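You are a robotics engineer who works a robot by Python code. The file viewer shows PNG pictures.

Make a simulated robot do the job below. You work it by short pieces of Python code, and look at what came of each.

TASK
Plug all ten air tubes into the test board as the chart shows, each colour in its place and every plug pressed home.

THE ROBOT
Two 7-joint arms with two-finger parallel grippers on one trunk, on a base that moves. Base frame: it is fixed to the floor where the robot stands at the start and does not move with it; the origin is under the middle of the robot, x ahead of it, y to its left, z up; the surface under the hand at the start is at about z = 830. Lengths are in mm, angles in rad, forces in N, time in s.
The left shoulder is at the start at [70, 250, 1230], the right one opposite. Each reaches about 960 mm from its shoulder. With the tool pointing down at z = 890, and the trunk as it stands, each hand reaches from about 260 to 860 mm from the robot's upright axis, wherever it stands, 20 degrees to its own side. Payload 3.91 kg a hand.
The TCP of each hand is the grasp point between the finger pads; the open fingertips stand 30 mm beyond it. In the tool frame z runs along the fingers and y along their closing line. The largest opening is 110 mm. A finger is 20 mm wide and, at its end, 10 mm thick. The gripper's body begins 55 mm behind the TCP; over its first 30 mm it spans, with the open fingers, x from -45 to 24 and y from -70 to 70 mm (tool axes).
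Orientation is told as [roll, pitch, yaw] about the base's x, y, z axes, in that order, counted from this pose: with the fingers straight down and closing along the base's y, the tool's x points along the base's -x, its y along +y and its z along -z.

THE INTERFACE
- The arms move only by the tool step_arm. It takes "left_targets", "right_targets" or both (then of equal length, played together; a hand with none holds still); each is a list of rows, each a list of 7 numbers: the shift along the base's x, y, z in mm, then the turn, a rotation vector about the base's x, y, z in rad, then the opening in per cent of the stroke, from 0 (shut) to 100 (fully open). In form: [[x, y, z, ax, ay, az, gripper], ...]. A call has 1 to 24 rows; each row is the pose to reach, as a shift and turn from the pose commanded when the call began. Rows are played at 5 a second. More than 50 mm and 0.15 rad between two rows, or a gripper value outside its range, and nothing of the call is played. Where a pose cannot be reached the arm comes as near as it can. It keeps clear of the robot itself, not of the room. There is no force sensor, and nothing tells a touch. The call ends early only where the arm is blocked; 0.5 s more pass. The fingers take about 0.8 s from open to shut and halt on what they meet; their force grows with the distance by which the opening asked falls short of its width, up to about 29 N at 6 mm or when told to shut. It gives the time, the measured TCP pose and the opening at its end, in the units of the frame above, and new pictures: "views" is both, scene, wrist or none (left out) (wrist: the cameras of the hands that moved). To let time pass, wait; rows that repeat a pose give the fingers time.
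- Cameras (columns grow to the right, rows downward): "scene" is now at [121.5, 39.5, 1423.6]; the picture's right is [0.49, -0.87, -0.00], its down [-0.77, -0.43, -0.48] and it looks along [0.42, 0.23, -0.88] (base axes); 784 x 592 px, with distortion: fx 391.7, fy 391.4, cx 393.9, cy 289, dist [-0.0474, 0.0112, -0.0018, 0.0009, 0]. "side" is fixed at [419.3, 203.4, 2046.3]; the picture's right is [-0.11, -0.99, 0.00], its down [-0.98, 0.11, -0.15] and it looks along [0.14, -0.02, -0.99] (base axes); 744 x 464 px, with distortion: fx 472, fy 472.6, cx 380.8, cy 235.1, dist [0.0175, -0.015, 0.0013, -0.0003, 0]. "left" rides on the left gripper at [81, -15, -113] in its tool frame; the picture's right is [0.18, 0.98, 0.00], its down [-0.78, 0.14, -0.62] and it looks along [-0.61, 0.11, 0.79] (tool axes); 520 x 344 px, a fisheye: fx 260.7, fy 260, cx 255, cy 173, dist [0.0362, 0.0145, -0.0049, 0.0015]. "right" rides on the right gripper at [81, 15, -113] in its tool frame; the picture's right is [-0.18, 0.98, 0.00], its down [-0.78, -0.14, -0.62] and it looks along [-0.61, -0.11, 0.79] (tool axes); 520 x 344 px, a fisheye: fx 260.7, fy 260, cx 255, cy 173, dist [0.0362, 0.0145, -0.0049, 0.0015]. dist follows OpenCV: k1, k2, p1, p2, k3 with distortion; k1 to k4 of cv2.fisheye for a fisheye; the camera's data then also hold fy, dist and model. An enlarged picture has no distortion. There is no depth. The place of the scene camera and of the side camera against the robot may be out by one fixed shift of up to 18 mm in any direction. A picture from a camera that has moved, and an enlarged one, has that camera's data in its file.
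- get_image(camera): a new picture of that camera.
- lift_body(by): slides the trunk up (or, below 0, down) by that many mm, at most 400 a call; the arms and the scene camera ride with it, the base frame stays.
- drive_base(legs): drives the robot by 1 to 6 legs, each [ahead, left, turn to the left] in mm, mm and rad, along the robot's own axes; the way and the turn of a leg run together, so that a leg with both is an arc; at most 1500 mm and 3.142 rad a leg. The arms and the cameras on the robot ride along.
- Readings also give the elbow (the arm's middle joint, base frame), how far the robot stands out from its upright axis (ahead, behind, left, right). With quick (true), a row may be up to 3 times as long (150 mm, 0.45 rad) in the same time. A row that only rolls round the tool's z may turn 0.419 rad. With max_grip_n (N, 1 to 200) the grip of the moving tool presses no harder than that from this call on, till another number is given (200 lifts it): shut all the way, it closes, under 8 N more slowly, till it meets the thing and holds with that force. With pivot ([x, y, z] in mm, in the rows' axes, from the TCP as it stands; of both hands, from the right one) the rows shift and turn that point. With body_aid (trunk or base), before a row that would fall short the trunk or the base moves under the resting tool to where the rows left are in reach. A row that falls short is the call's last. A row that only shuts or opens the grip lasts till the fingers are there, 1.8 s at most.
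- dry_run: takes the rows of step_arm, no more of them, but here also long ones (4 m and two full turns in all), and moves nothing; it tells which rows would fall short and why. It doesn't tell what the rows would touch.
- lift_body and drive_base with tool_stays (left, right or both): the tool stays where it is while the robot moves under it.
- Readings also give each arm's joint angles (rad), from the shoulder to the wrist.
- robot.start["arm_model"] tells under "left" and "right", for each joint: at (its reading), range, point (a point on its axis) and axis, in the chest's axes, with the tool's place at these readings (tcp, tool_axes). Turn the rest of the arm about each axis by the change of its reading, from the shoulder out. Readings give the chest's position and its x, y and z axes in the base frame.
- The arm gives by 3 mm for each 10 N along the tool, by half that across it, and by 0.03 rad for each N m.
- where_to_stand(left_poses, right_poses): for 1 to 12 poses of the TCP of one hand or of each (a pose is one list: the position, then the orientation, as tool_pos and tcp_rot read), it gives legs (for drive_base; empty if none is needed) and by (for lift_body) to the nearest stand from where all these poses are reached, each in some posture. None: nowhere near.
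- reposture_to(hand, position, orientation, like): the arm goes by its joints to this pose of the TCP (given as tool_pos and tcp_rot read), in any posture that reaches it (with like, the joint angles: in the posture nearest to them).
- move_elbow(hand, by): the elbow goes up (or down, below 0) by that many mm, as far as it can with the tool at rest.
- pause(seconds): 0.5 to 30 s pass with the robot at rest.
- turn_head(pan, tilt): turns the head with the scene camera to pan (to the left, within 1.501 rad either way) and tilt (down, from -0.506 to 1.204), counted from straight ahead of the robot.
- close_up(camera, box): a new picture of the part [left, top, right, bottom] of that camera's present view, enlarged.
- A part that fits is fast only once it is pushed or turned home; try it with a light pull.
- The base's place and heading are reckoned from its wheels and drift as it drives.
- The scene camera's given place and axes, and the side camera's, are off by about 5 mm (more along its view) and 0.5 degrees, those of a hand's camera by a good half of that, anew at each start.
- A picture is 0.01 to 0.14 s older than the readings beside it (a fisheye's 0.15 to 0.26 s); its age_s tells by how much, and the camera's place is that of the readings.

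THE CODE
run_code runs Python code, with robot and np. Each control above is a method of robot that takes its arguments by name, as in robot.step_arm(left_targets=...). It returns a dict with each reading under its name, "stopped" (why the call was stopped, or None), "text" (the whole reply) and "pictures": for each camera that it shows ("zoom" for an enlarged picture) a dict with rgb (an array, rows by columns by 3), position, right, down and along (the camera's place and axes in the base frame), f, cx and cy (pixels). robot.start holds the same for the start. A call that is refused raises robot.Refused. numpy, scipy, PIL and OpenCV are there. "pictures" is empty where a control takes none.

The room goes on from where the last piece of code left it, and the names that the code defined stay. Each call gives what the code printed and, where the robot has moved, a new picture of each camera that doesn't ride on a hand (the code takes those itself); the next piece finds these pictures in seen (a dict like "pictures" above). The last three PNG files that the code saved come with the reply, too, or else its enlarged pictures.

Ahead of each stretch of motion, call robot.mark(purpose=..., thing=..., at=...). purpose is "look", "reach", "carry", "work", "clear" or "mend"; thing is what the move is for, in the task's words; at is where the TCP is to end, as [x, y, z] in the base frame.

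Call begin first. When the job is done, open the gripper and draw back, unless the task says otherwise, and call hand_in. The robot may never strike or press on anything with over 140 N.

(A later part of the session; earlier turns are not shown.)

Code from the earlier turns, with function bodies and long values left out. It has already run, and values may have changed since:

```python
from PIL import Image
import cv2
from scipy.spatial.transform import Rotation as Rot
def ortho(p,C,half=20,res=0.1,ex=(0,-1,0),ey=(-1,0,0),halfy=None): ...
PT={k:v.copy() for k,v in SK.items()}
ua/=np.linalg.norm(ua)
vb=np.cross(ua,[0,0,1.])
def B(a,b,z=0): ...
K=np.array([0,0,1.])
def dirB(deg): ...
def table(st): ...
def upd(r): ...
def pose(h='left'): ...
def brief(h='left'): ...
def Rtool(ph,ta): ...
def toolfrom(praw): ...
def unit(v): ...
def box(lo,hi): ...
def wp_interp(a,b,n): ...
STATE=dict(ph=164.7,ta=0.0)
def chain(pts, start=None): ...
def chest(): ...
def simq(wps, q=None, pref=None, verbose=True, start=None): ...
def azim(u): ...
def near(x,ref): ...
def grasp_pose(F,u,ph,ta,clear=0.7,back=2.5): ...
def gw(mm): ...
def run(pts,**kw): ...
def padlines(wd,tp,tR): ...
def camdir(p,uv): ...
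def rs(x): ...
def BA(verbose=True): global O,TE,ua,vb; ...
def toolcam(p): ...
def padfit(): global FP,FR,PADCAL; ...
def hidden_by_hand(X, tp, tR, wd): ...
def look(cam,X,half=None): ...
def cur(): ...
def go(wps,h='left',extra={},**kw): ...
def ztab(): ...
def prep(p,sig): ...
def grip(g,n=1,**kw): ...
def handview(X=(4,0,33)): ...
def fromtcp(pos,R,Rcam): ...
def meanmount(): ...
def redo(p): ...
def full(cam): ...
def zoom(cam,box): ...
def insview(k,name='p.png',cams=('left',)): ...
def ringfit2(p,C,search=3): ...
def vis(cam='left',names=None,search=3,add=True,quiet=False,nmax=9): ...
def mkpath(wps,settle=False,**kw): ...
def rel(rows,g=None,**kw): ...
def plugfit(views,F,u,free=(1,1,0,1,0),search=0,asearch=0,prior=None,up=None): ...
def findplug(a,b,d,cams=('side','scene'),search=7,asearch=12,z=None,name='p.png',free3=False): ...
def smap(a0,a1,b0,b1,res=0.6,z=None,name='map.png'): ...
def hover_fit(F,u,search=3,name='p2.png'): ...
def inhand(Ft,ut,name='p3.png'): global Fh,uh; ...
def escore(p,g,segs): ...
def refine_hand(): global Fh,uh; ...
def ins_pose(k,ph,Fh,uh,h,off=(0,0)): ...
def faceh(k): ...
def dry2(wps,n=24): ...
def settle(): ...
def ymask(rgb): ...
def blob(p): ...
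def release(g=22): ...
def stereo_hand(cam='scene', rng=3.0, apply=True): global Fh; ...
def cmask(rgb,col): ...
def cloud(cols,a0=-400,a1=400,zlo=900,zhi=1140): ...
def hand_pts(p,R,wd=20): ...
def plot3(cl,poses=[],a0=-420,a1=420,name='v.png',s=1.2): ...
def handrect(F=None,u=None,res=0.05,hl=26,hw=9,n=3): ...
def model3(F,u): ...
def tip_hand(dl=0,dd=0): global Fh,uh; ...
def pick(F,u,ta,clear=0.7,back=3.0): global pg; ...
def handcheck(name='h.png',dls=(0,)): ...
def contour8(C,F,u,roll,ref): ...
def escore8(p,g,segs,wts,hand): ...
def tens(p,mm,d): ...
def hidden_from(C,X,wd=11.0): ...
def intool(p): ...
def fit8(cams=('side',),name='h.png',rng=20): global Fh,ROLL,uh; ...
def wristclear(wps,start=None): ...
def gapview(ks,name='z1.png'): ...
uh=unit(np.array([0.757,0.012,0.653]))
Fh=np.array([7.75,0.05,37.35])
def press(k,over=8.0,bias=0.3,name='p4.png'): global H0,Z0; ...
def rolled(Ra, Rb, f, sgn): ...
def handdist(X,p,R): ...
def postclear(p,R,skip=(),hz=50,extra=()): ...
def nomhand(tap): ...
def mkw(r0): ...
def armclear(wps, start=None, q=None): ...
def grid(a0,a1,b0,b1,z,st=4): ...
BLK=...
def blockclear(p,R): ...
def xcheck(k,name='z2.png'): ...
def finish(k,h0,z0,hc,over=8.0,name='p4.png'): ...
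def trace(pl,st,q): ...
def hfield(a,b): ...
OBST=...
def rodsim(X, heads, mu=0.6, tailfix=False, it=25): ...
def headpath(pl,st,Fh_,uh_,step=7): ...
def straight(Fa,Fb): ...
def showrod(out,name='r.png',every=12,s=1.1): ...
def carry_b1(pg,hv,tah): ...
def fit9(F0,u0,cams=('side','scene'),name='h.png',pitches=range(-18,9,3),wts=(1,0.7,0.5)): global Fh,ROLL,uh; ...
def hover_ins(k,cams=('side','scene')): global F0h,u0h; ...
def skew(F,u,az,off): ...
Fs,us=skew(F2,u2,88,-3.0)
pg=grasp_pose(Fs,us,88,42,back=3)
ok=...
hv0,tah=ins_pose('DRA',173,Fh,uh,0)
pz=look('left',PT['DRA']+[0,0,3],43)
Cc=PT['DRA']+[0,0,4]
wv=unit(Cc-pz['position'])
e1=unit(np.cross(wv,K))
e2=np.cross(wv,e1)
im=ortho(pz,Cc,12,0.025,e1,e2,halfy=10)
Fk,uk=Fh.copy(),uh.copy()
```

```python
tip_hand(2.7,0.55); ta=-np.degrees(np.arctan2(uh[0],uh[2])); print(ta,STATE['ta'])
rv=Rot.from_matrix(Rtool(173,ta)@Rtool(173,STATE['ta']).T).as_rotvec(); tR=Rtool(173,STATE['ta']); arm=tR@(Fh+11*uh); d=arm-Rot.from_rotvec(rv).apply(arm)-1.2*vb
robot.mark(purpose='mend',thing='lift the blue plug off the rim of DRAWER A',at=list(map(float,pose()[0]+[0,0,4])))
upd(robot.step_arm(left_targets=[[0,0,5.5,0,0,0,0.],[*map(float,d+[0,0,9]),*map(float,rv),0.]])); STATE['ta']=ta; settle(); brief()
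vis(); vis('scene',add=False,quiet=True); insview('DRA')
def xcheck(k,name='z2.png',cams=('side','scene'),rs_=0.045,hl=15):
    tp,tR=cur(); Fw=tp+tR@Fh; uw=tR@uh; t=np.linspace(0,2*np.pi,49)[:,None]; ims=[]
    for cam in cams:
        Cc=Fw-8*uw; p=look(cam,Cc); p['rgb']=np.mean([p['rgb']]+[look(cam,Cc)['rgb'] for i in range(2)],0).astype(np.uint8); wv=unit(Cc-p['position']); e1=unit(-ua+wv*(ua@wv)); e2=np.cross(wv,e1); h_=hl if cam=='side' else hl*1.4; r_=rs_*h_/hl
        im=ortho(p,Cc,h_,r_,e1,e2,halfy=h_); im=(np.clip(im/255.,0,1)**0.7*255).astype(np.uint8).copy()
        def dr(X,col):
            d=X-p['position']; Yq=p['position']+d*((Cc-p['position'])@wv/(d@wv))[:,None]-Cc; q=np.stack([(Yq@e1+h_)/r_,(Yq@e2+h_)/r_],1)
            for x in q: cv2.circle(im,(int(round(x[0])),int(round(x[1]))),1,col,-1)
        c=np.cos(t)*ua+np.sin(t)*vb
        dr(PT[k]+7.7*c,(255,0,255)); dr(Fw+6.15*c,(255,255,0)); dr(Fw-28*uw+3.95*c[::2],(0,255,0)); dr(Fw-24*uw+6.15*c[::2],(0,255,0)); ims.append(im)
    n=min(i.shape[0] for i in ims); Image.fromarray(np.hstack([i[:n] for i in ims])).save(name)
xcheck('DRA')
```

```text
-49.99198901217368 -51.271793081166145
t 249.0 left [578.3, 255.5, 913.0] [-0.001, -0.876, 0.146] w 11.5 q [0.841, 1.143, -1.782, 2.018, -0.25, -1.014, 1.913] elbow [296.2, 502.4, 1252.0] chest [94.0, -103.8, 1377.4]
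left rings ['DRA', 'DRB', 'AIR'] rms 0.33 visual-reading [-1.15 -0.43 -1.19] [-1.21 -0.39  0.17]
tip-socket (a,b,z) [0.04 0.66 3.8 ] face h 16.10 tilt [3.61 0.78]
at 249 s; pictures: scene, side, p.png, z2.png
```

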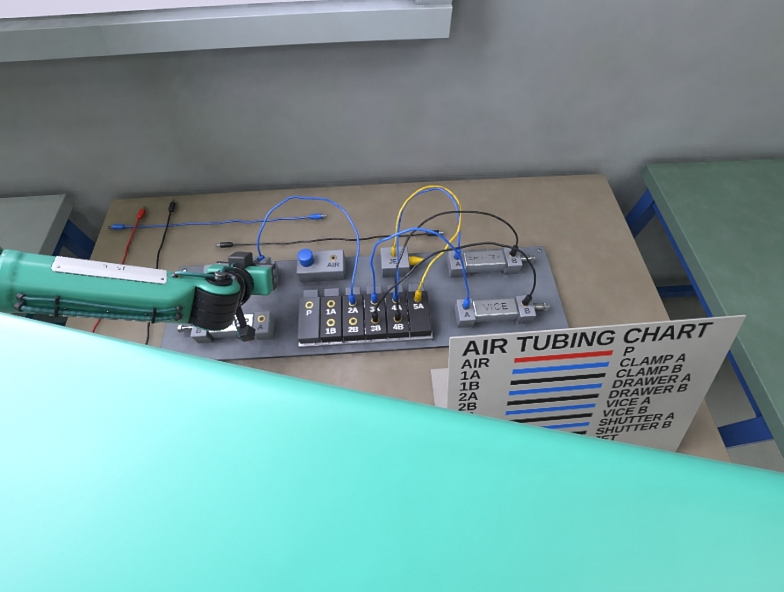

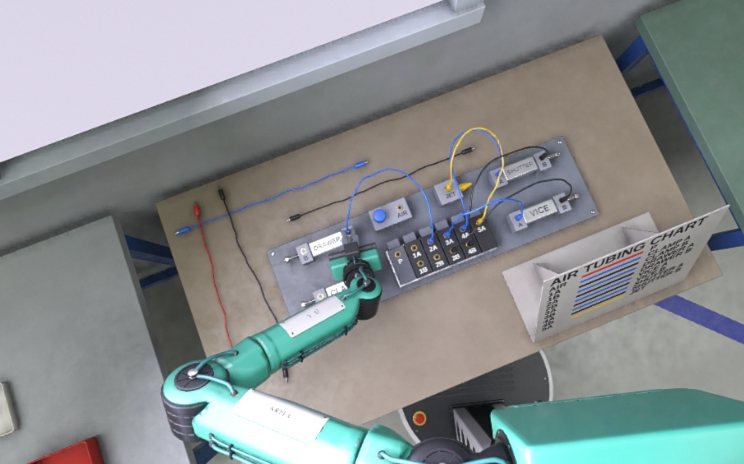

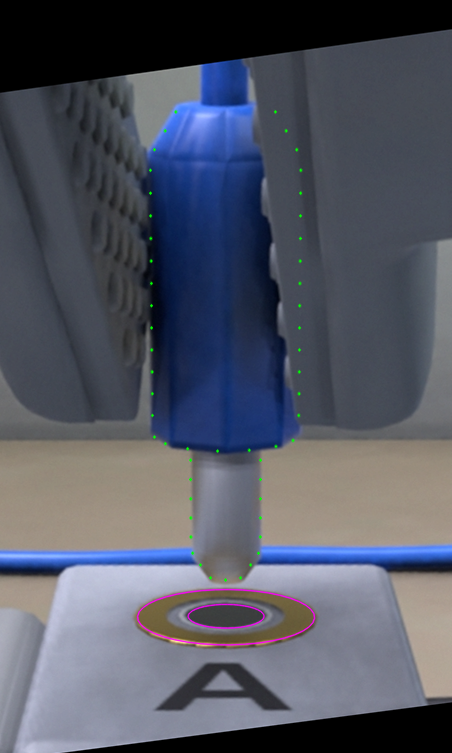

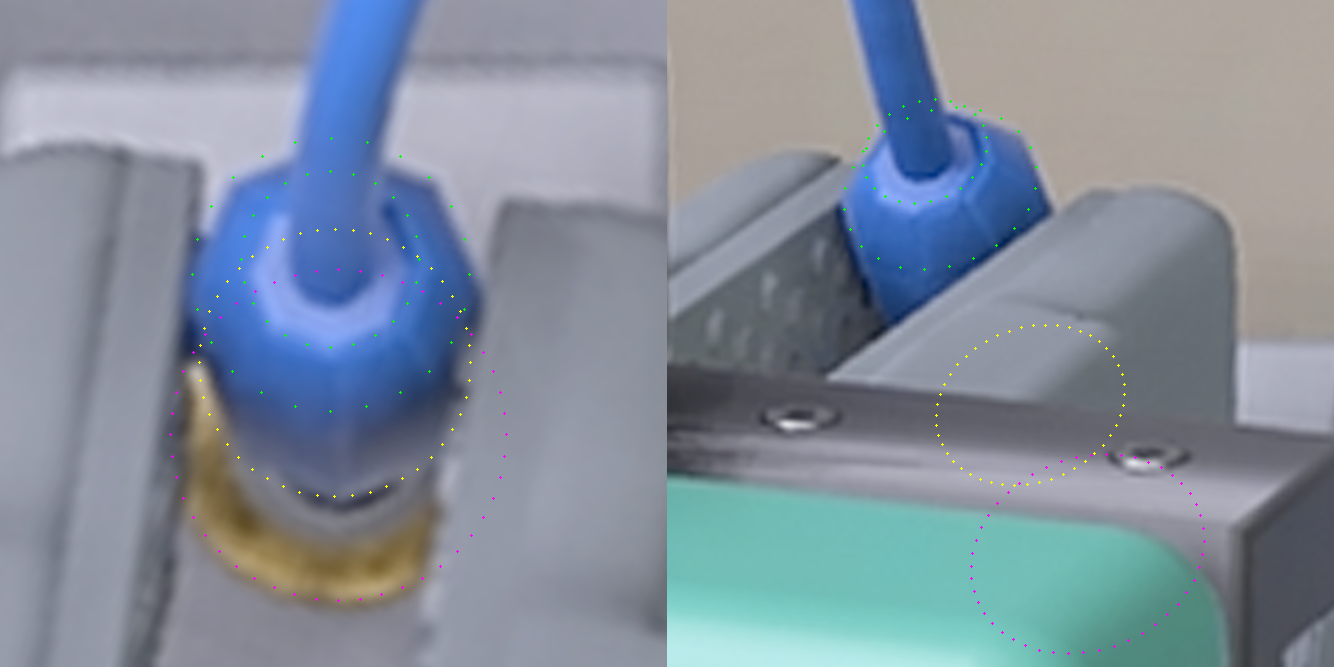

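```python
tip_hand(1.0,-0.1)
print(press('DRA',over=8,bias=-0.2))
```

```text
t 249.9 left [576.8, 254.4, 904.1] [0.001, -0.881, 0.144] w 11.5 q [0.831, 1.126, -1.796, 1.99, -0.279, -1.012, 1.943] elbow [296.8, 498.0, 1247.7] chest [93.6, -105.7, 1381.0]
lead-in face height 7.23
t 250.9 left [576.8, 255.1, 895.2] [0.002, -0.894, 0.147] w 11.5 q [0.808, 1.108, -1.789, 1.96, -0.312, -1.012, 1.965] elbow [300.6, 495.8, 1242.0] chest [91.7, -105.5, 1381.3]
face height by reading -1.67
t 251.7 left [576.7, 254.7, 895.9] [-0.002, -0.874, 0.148] w 11.5 q [0.815, 1.117, -1.787, 1.972, -0.281, -1.002, 1.944] elbow [301.6, 497.4, 1243.1] chest [94.4, -103.3, 1380.9]
rise under pull 0.70
left rings ['P', 'DRB'] rms 0.03 visual-reading [-0.23  0.14 -0.27] [-0.75 -0.4  -0.73]
tip-socket (a,b,z) [ -0.06   0.25 -12.4 ] face h -0.10 tilt [19.    2.85]
True
at 252 s; pictures: scene, side, p4.png
```

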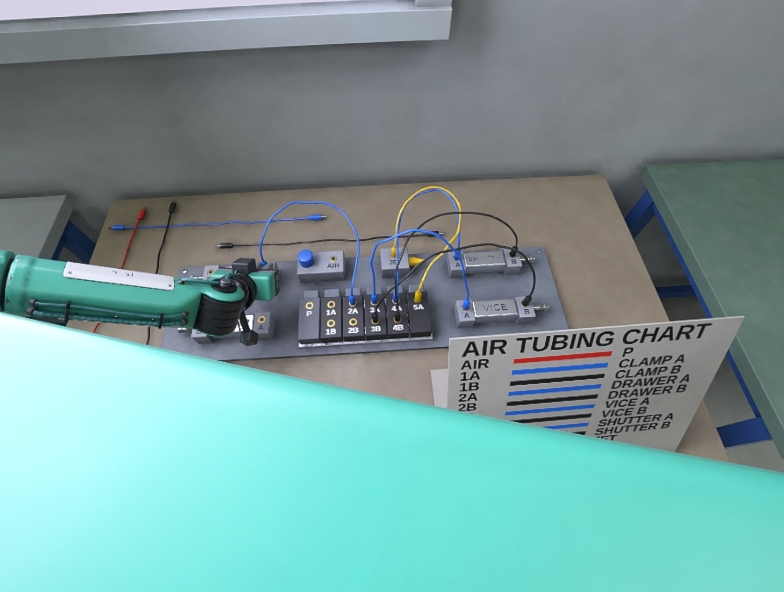

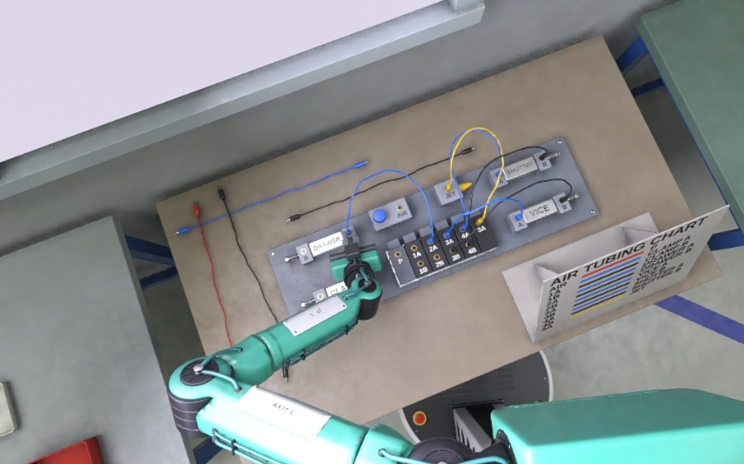

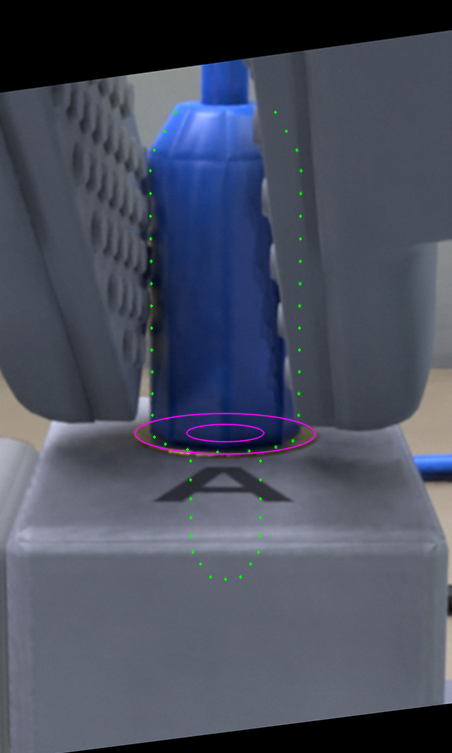

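```python
OBST+= [((195,213),(85,103),935),((14,30),(-8,8),930)]
OBC=np.array([[(o[0][0]+o[0][1])/2,(o[1][0]+o[1][1])/2,(o[2]+700)/2] for o in OBST]); OBH=np.array([[(o[0][1]-o[0][0])/2,(o[1][1]-o[1][0])/2,(o[2]-700)/2] for o in OBST])
F=B(594,-196,ztab()+6); u=dirB(177); php=177; tap=47
pg=grasp_pose(F,u,php,tap,back=3.5); Fh1,uh1=nomhand(tap); st=(pg,php,tap,0)
tp,tR=pose(); r0=(tp-38*tR[:,2]+[0,0,6],STATE['ph'],STATE['ta'],gw(22))
tail=[(B(270,0,985),173,-35,gw(24)),(B(450,-80,995),175,5,gw(24)),(B(580,-152,950),177,40,gw(24)),(pg+[0,0,62],php,tap,gw(24)),(pg+[0,0,22],php,tap,gw(24))]
q1,_,_=simq(chain([r0]+tail))
hv,tah=ins_pose('AIR',155,Fh1,uh1,17)
def carry_red(pg,hv,tah): return [(pg+[0,0,70],php,44,0),(B(575,-225,1080),180,38,0),(B(545,-262,1258),184,32,0),(B(485,-135,1265),200,22,0),(B(350,-15,1240),218,14,0),(B(205,35,1215),218,2,0),(B(75,68,1178),200,-16,0),(hv+[0,0,110]-6*vb,166,-40,0),(hv,155,tah,0)]
pl2=carry_red(pg,hv,tah); hp=headpath(pl2+[(hv-[0,0,17],155,tah,0)],st,Fh1,uh1); Xr=straight([594,-196,826.5],[553,315,826.5])
for l_,mu in ((95,1.0),(95,0.35),(95,0.6)):
    EI=l_**3.; out=rodsim(Xr,hp+[hp[-1]]*15,mu=mu); showrod(out)
trace(pl2,st,q1)
X=out[-1]; Ft=B(*X[-1]); ut=dirB(np.degrees(np.arctan2(*(X[-1]-X[-2])[:2]))); pgt=grasp_pose(Ft,ut,azim(ut),44); F4,u4=nomhand(44); hvP,taP=ins_pose('P',195,F4,u4,17)
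plP=[(pgt+[0,0,50],azim(ut),40,0),(B(285,5,990),150,5,0),(hvP+[0,0,60]+35*ua-12*vb,192,taP+10,0),(hvP,195,taP,0),(hvP-[0,0,17],195,taP,0)]
hp2=headpath(plP,(pgt,azim(ut),44,0),F4,u4); o2=rodsim(X[::-1].copy(),hp2+[hp2[-1]]*40,tailfix=True); showrod(o2,'r2.png',every=10)
```

```text
sim q [ 0.79  1.42 -1.88  1.33  1.81 -1.32  0.  ] margins [1.94 0.79 0.69 0.23 1.06 0.63 1.07] worst 0.0 elbow [ 575.46 -207.15 1323.12]
tail face [403.  47. 835.] dir 108 back z 846
tail face [385.  50. 835.] dir 141 back z 847
tail face [395.  48. 835.] dir 128 back z 847
[ 592. -164.  919.] 177 44 q [ 0.85  1.56 -1.84  1.48  1.75 -1.35  0.04] margin 0.65 j6 worst 0 elbow [ 592. -240. 1362.] wrist [ 585.  -32. 1056.]
[ 575. -225. 1080.] 180 38 q [ 0.93  2.02 -1.67  1.94  1.7  -1.5   0.12] margin 0.50 j6 worst 0 elbow [ 599. -385. 1474.] wrist [ 575. -108. 1230.]
[ 545. -262. 1258.] 184 32 q [ 0.89  2.42 -1.29  2.17  1.94 -1.69  0.07] margin 0.14 j2 worst 0 elbow [ 536. -500. 1569.] wrist [ 552. -162. 1419.]
[ 485. -135. 1265.] 200 22 q [ 0.8   2.2  -1.02  2.09  2.1  -1.6   0.55] margin 0.17 j2 worst 0 elbow [ 572. -419. 1543.] wrist [ 509.  -68. 1441.]
[ 350.  -15. 1240.] 218 14 q [ 0.62  1.75 -0.6   2.1   1.95 -1.57  1.34] margin 0.40 j4 worst 0 elbow [ 597. -277. 1442.] wrist [ 378.   21. 1424.]
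[ 205.   35. 1215.] 218 2 q [ 0.93  1.17 -0.75  2.15  1.53 -1.87  1.82] margin 0.13 j6 worst 0 elbow [ 522. -125. 1293.] wrist [ 209.   40. 1405.]
[  75.   68. 1178.] 200 -16 q [ 1.29  0.86 -1.3   2.13  1.17 -1.78  1.8 ] margin 0.14 j6 worst 0 elbow [ 421.  -28. 1311.] wrist [  57.   19. 1361.]
[  71.   82. 1028.] 166 -40 q [ 1.11  0.96 -1.67  2.16  0.35 -1.21  1.52] margin 0.27 j6 worst 0 elbow [ 457.  -65. 1272.] wrist [ 101.  -37. 1174.]
[ 71.  88. 918.] 155 -43 q [ 0.95  0.92 -1.75  1.93  0.07 -0.88  1.52] margin 0.39 j4 worst 0 elbow [ 450.  -78. 1230.] wrist [ 126.  -30. 1057.]
tail face [ 62. 108. 870.] dir 0 back z 898
at 252 s; pictures: r.png, r2.png
```

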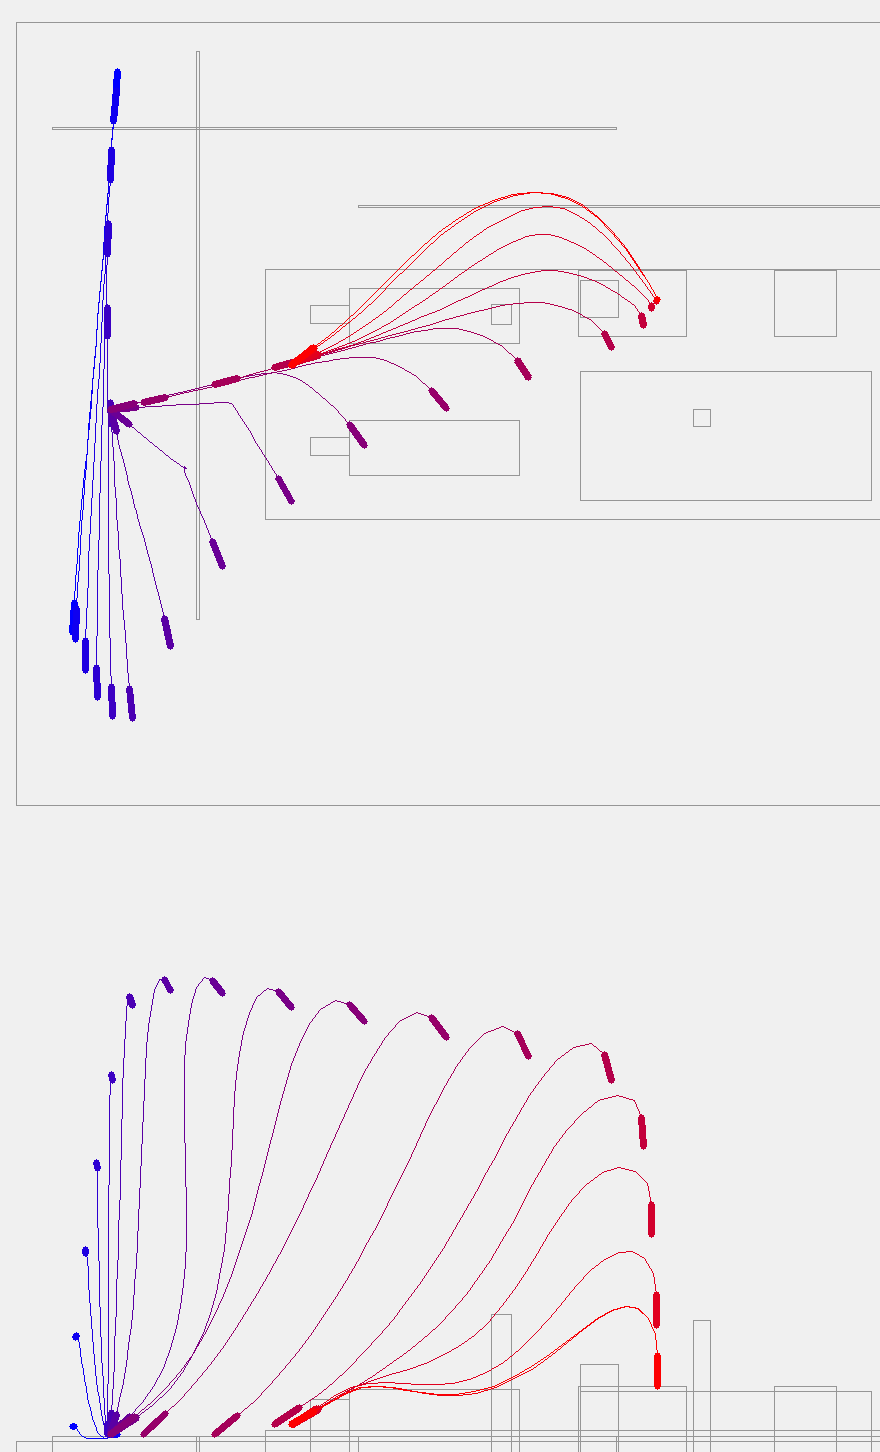

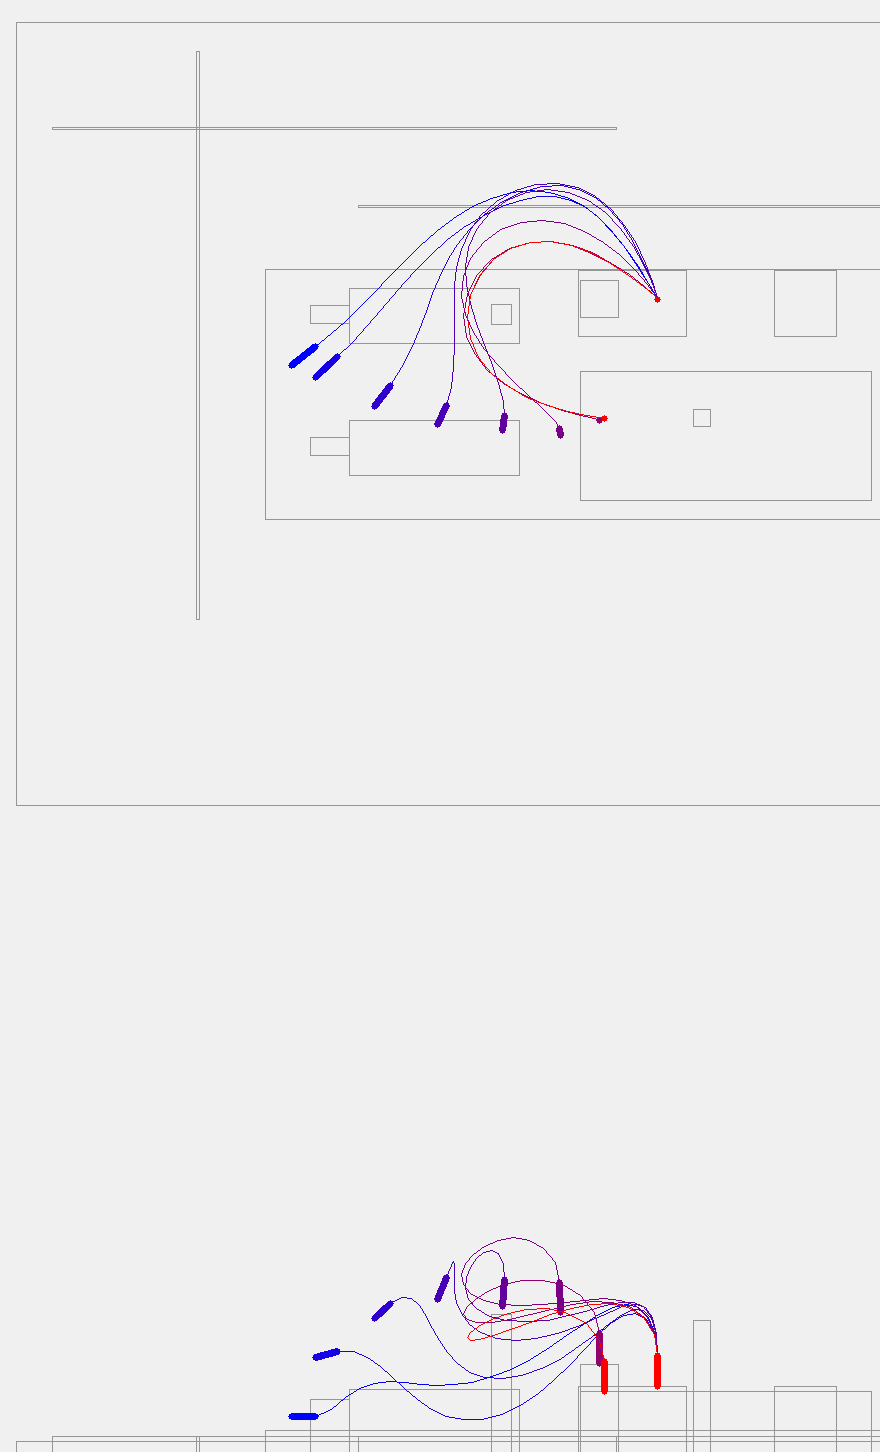

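```python
def carry_red(pg,hv,tah,bt=-290,zt_=1265,tt=20,zm=1165): return [(pg+[0,0,70],php,44,0),(B(580,-235,1080),184,34,0),(B(555,bt,zt_),200,tt,0),(B(490,-150,zt_+5),215,12,0),(B(350,-30,1240),222,4,0),(B(205,20,1205),218,-10,0),(B(75,62,zm),200,-28,0),(hv+[0,0,110]-8*vb,168,tah,0),(hv,155,tah,0)]
for i,(bt,zt_,tt,zm) in enumerate(((-290,1265,20,1150),(-310,1270,20,1150),(-330,1275,20,1150))):
    pl2=carry_red(pg,hv,tah,bt,zt_,tt,zm); hp=headpath(pl2+[(hv-[0,0,17],155,tah,0)],st,Fh1,uh1)
    out=rodsim(Xr,hp+[hp[-1]]*15); showrod(out,'r%d.png'%i)
    print(dry2(chain([r0]+tail+[(pg,php,tap,gw(24))]+pl2)))
trace(pl2,st,q1)
```

```text
tail face [412.  18. 835.] dir 102 back z 836
every row is in reach
tail face [409.   6. 835.] dir 107 back z 836
every row is in reach
tail face [405.  -5. 836.] dir 115 back z 835
every row is in reach
[ 592. -164.  919.] 177 44 q [ 0.85  1.56 -1.84  1.48  1.75 -1.35  0.04] margin 0.65 j6 worst 0 elbow [ 592. -240. 1362.] wrist [ 585.  -32. 1056.]
[ 580. -235. 1080.] 184 34 q [ 0.93  2.08 -1.69  1.95  1.73 -1.42  0.13] margin 0.49 j2 worst 0 elbow [ 594. -403. 1487.] wrist [ 587. -129. 1238.]
[ 555. -330. 1275.] 200 20 q [ 1.1   2.57 -1.39  2.21  1.94 -1.64  0.11] margin 0.00 j2 worst 48 elbow [ 512. -576. 1534.] wrist [ 564. -224. 1429.]
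[ 490. -150. 1280.] 215 12 q [ 1.09  2.27 -1.13  2.17  2.01 -1.6   0.82] margin 0.00 j2 worst 33 elbow [ 573. -481. 1502.] wrist [ 513. -118. 1466.]
[ 350.  -30. 1240.] 222 4 q [ 0.95  1.77 -0.88  2.23  1.78 -1.57  1.51] margin 0.27 j4 worst 0 elbow [ 603. -299. 1429.] wrist [ 359.  -20. 1430.]
[ 205.   20. 1205.] 218 -10 q [ 1.07  1.21 -0.97  2.29  1.36 -1.84  1.92] margin 0.17 j6 worst 0 elbow [ 528. -125. 1317.] wrist [ 185.   -6. 1392.]
[  75.   62. 1150.] 200 -28 q [ 1.31  0.85 -1.47  2.21  0.92 -1.77  1.92] margin 0.17 j6 worst 0 elbow [ 415.  -23. 1313.] wrist [  44.  -22. 1318.]
[  71.   80. 1028.] 168 -43 q [ 1.18  0.94 -1.79  2.17  0.27 -1.23  1.65] margin 0.28 j6 worst 0 elbow [ 450.  -55. 1284.] wrist [  98.  -47. 1167.]
[ 71.  88. 918.] 155 -43 q [ 1.05  0.9  -1.88  1.93  0.05 -0.88  1.61] margin 0.38 j4 worst 0 elbow [ 442.  -63. 1247.] wrist [ 126.  -30. 1057.]
at 252 s; pictures: scene, side, r0.png, r1.png, r2.png
```

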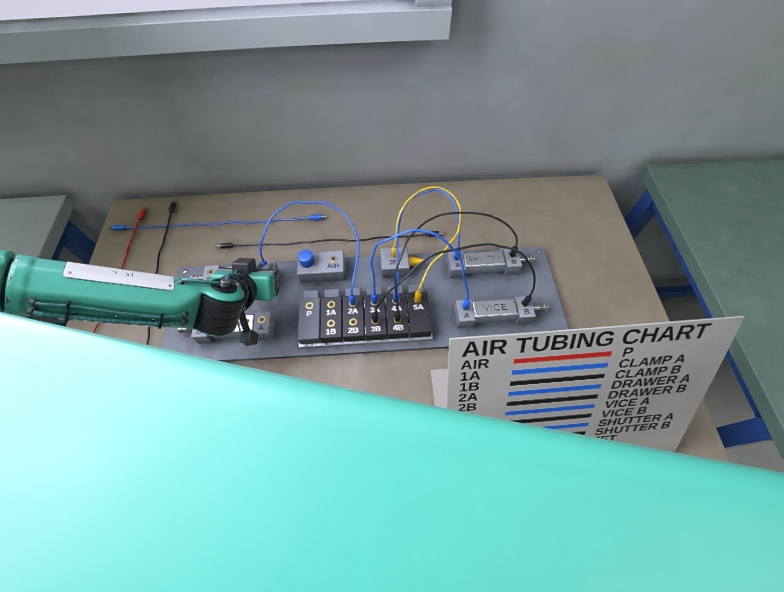

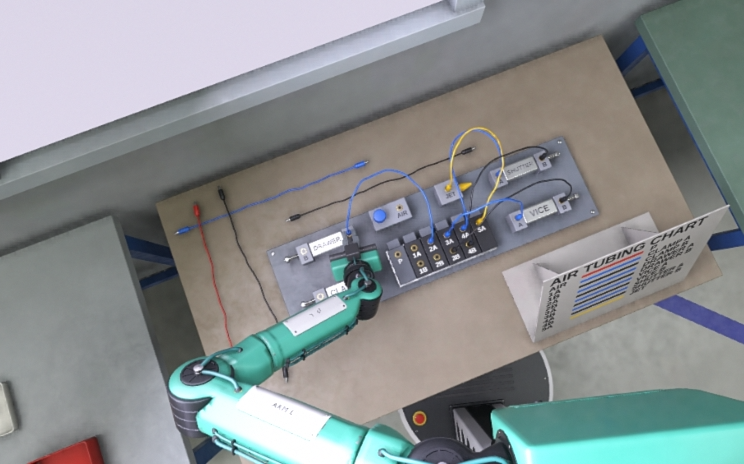

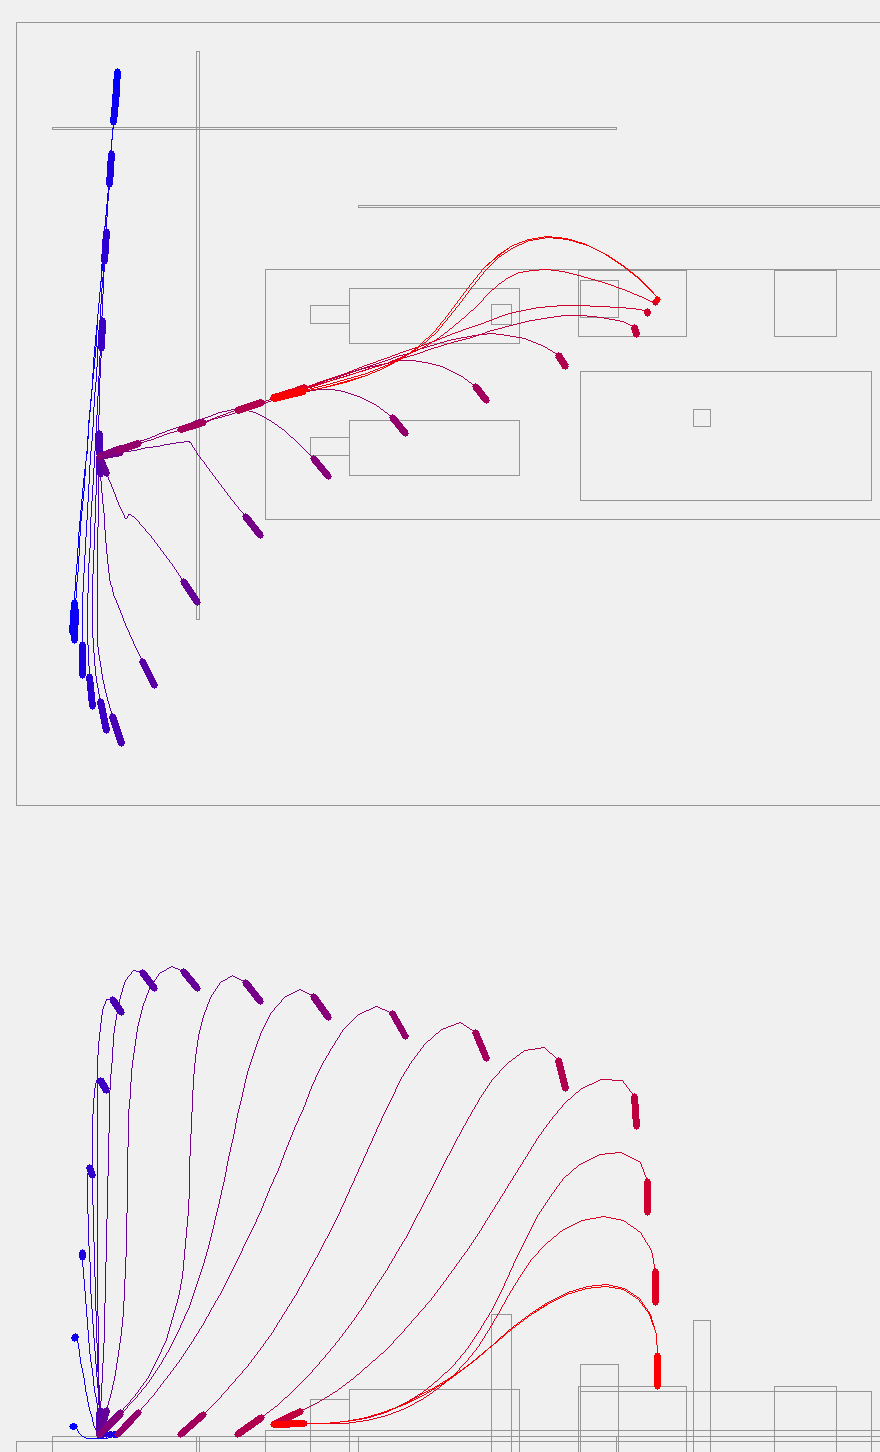

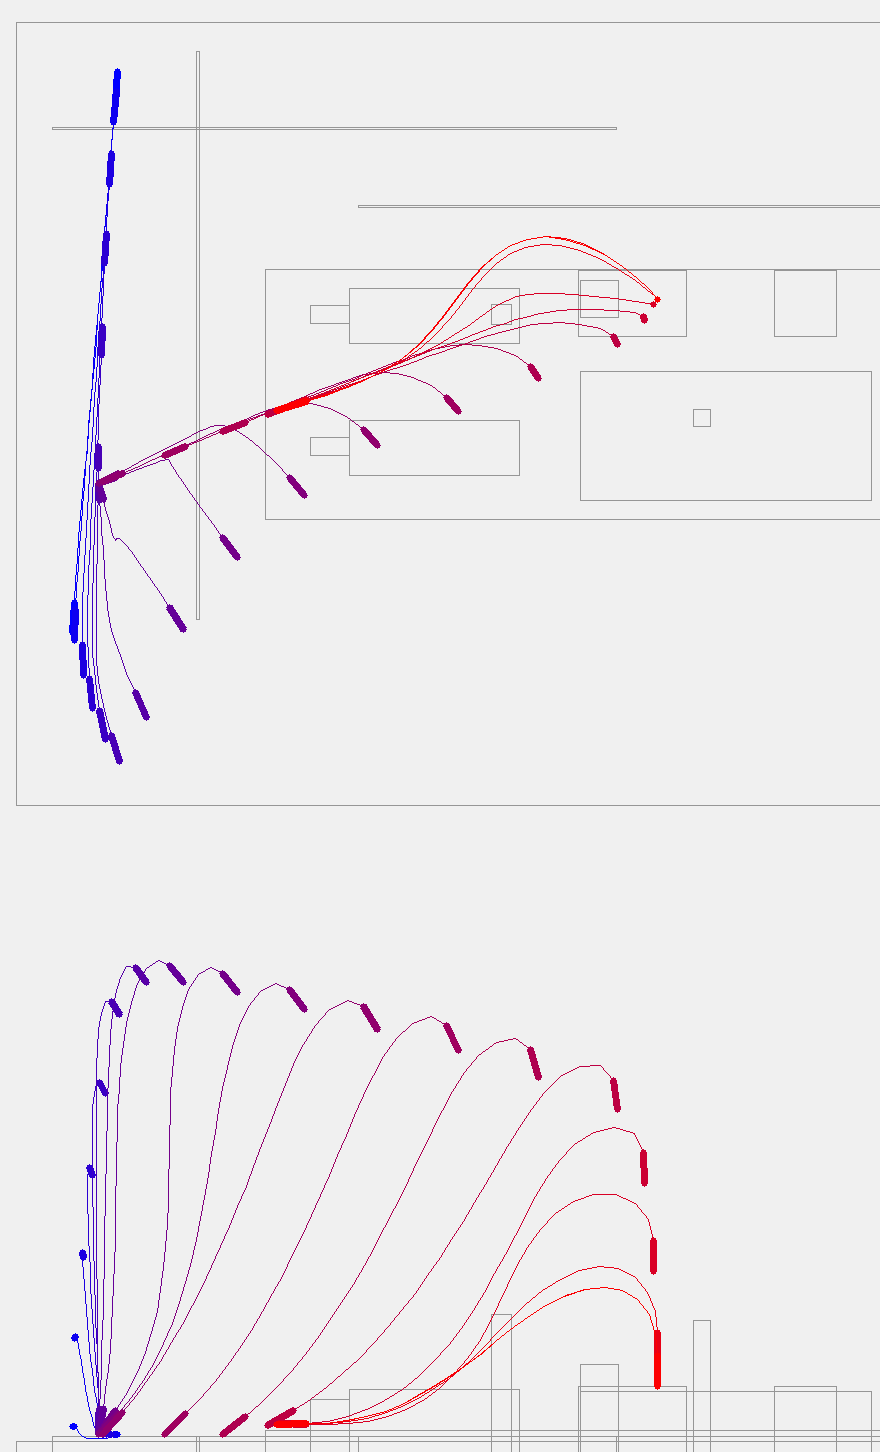

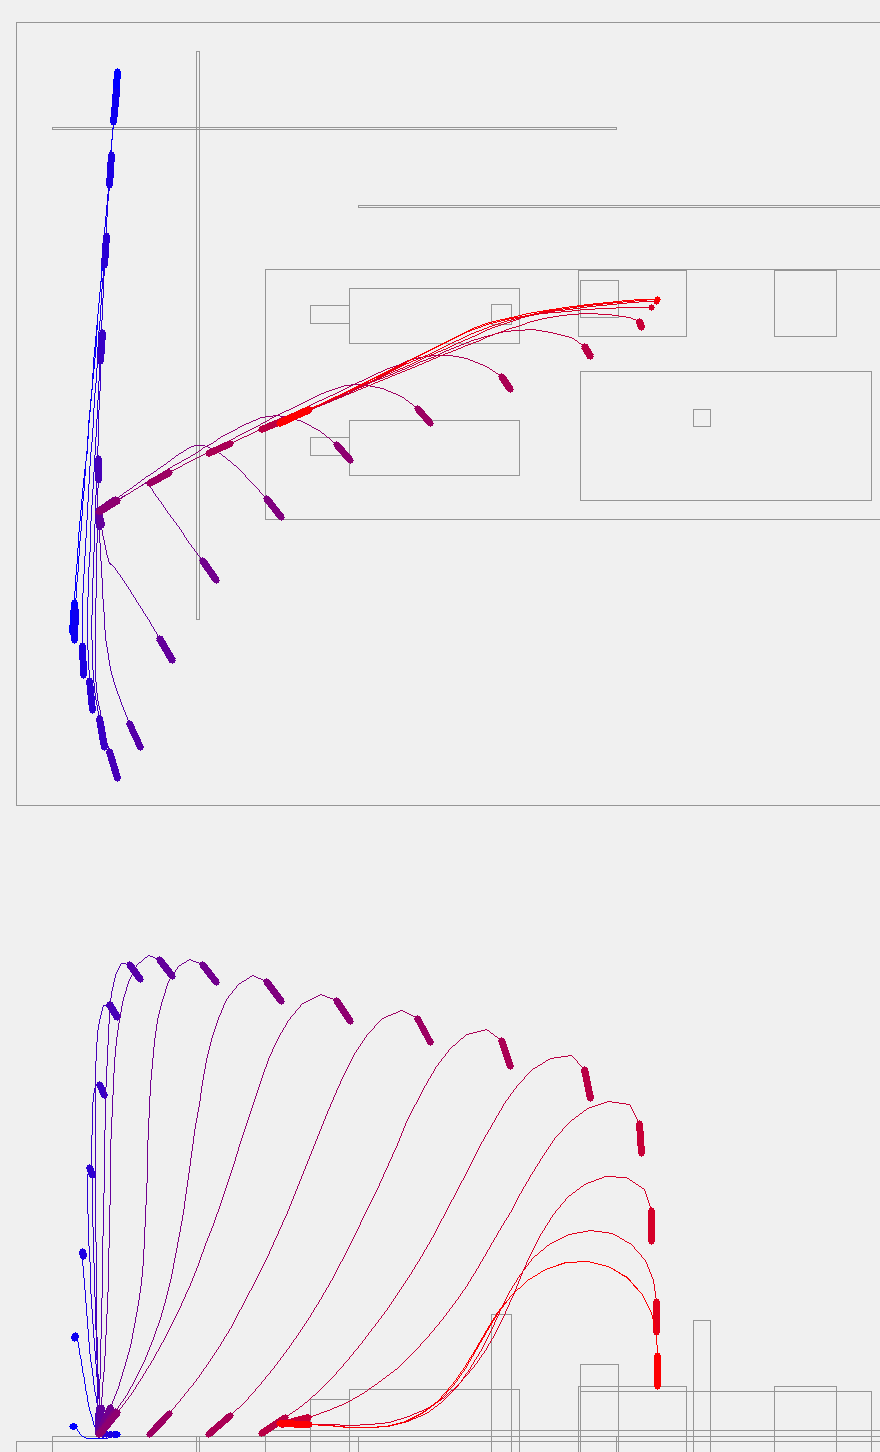

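```python
def carry_red(pg,hv,tah): return [(pg+[0,0,70],php,44,0),(B(578,-232,1080),184,34,0),(B(548,-292,1268),200,20,0),(B(485,-150,1272),215,12,0),(B(350,-30,1240),222,4,0),(B(205,20,1205),218,-10,0),(B(75,62,1146),200,-28,0),(hv+[0,0,110]-8*vb,168,tah,0),(hv,155,tah,0)]
pl2=carry_red(pg,hv,tah); hp=headpath(pl2+[(hv-[0,0,17],155,tah,0)],st,Fh1,uh1); out=rodsim(Xr,hp+[hp[-1]]*15); showrod(out,'/tmp/r.png')
r0=release(22)
robot.mark(purpose='reach',thing='near plug of the red tube',at=list(map(float,pg)))
print(run([r0]+tail,settle=True))
F2,u2,s=hover_fit(F,u,search=5)
```

```text
tail face [414.  13. 835.] dir 104 back z 836
t 252.3 left [577.5, 255.2, 899.0] [-0.001, -0.872, 0.147] w 21.7 q [0.819, 1.121, -1.787, 1.976, -0.276, -1.0, 1.941] elbow [296.3, 497.7, 1247.2] chest [93.3, -103.6, 1381.4]
err [-0.85  0.27 -2.53] [ 2.03 -2.94 -3.62]
t 256.3 left [248.5, 565.1, 868.5] [0.002, 0.817, 0.212] w 23.4 q [0.731, 1.435, -1.81, 1.346, 1.787, -1.319, 0.012] elbow [207.8, 541.5, 1320.2] chest [92.9, -103.1, 1379.3]
True
left rings [] rms 0.00 visual-reading [0.11 0.06 0.37] [ 0.01 -0.18  2.79]
hand cam plug [ 592.96 -196.01  826.55] dir 174.9 score 0.63 moved [ 0.26 -1.    0.  ]
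at 256 s; pictures: scene, side, r.png, p2.png
```

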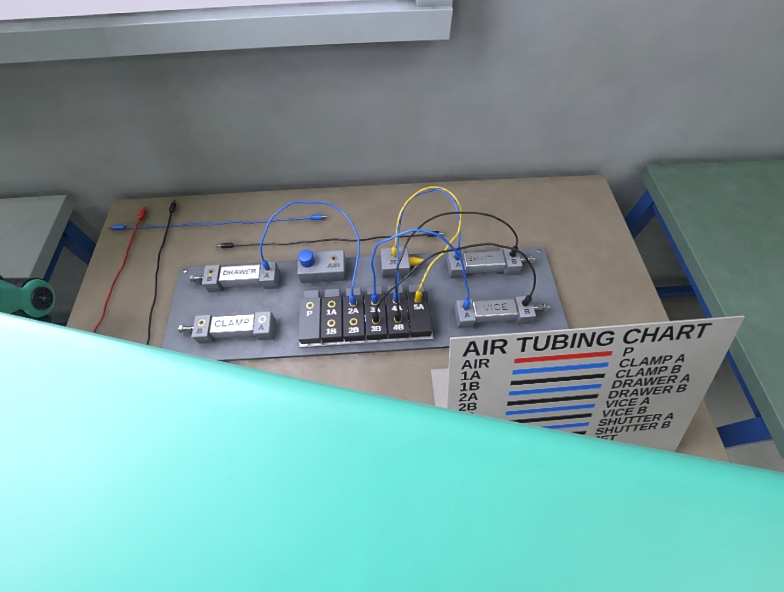

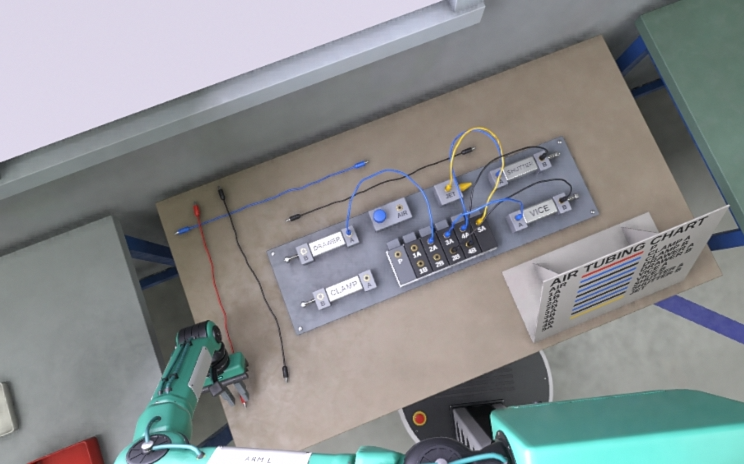

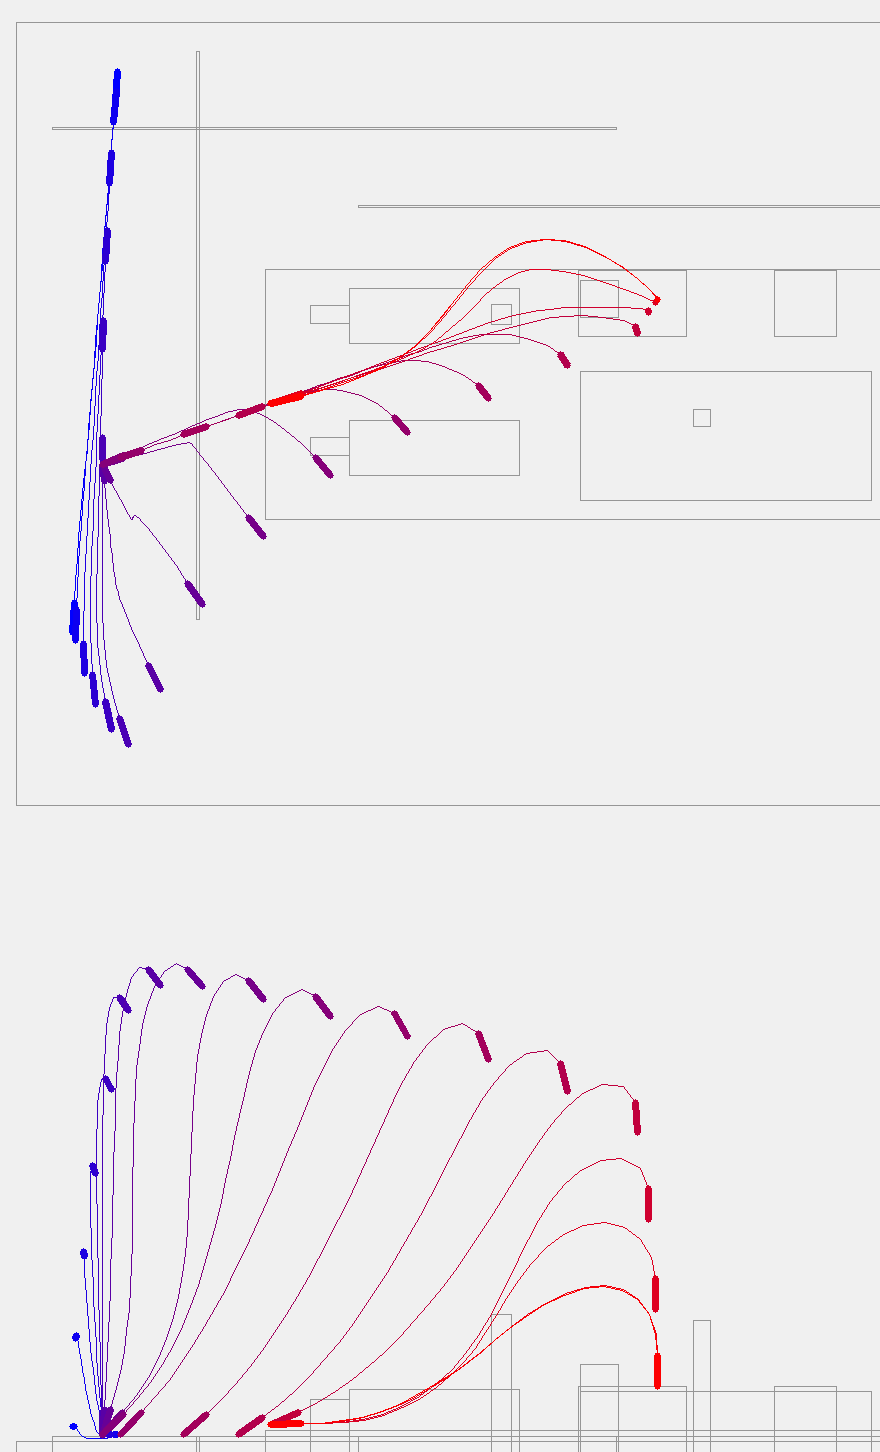

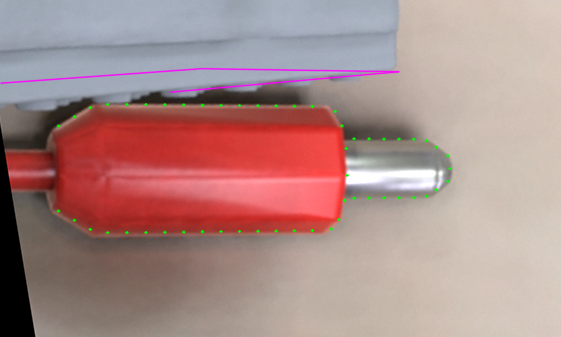

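```python
ok=pick(F2,u2,47,back=3.5); print(ok)
if ok:
    php=STATE['ph']; hv,tah=ins_pose('AIR',155,Fh,uh,17); pl=carry_red(pg,hv,tah)
    w=chain(pl); t=dry2(w); print(t,dry2(chain(pl[:3])))
    if 'every row' in t:
        robot.mark(purpose='carry',thing='red plug to AIR',at=list(map(float,hv)))
        ok=run(pl[:3],vmax=38); print(ok)
        smap(-30,660,-380,380,0.8)
```

```text
err [1.26 0.52 0.47] [ 1.4  -0.06  3.8 ]
t 257.4 left [251.1, 563.2, 849.5] [0.002, 0.82, 0.183] w 23.4 q [0.757, 1.382, -1.881, 1.304, 1.792, -1.281, -0.003] elbow [221.8, 536.2, 1306.1] chest [93.6, -102.0, 1381.3]
t 258.0 left [250.9, 563.2, 849.9] [0.002, 0.82, 0.183] w 11.4 q [0.757, 1.382, -1.881, 1.306, 1.792, -1.283, -0.003] elbow [221.8, 536.2, 1306.1] chest [93.6, -102.0, 1381.2]
in hand [ 5.49  0.   39.66] shift -0.66 score 0.51 corner behind face 4.0
True
every row is in reach every row is in reach
err [-1.83  0.28 -0.6 ] [ 2.73 -0.6  -1.27]
t 262.1 left [135.5, 488.6, 1267.4] [0.002, 0.347, 0.615] w 11.9 q [1.37, 2.555, -1.36, 2.199, 1.862, -1.888, 0.291] elbow [-152.7, 383.0, 1447.7] chest [92.0, -104.5, 1381.2]
True
at 263 s; pictures: scene, side, p3.png, map.png
```

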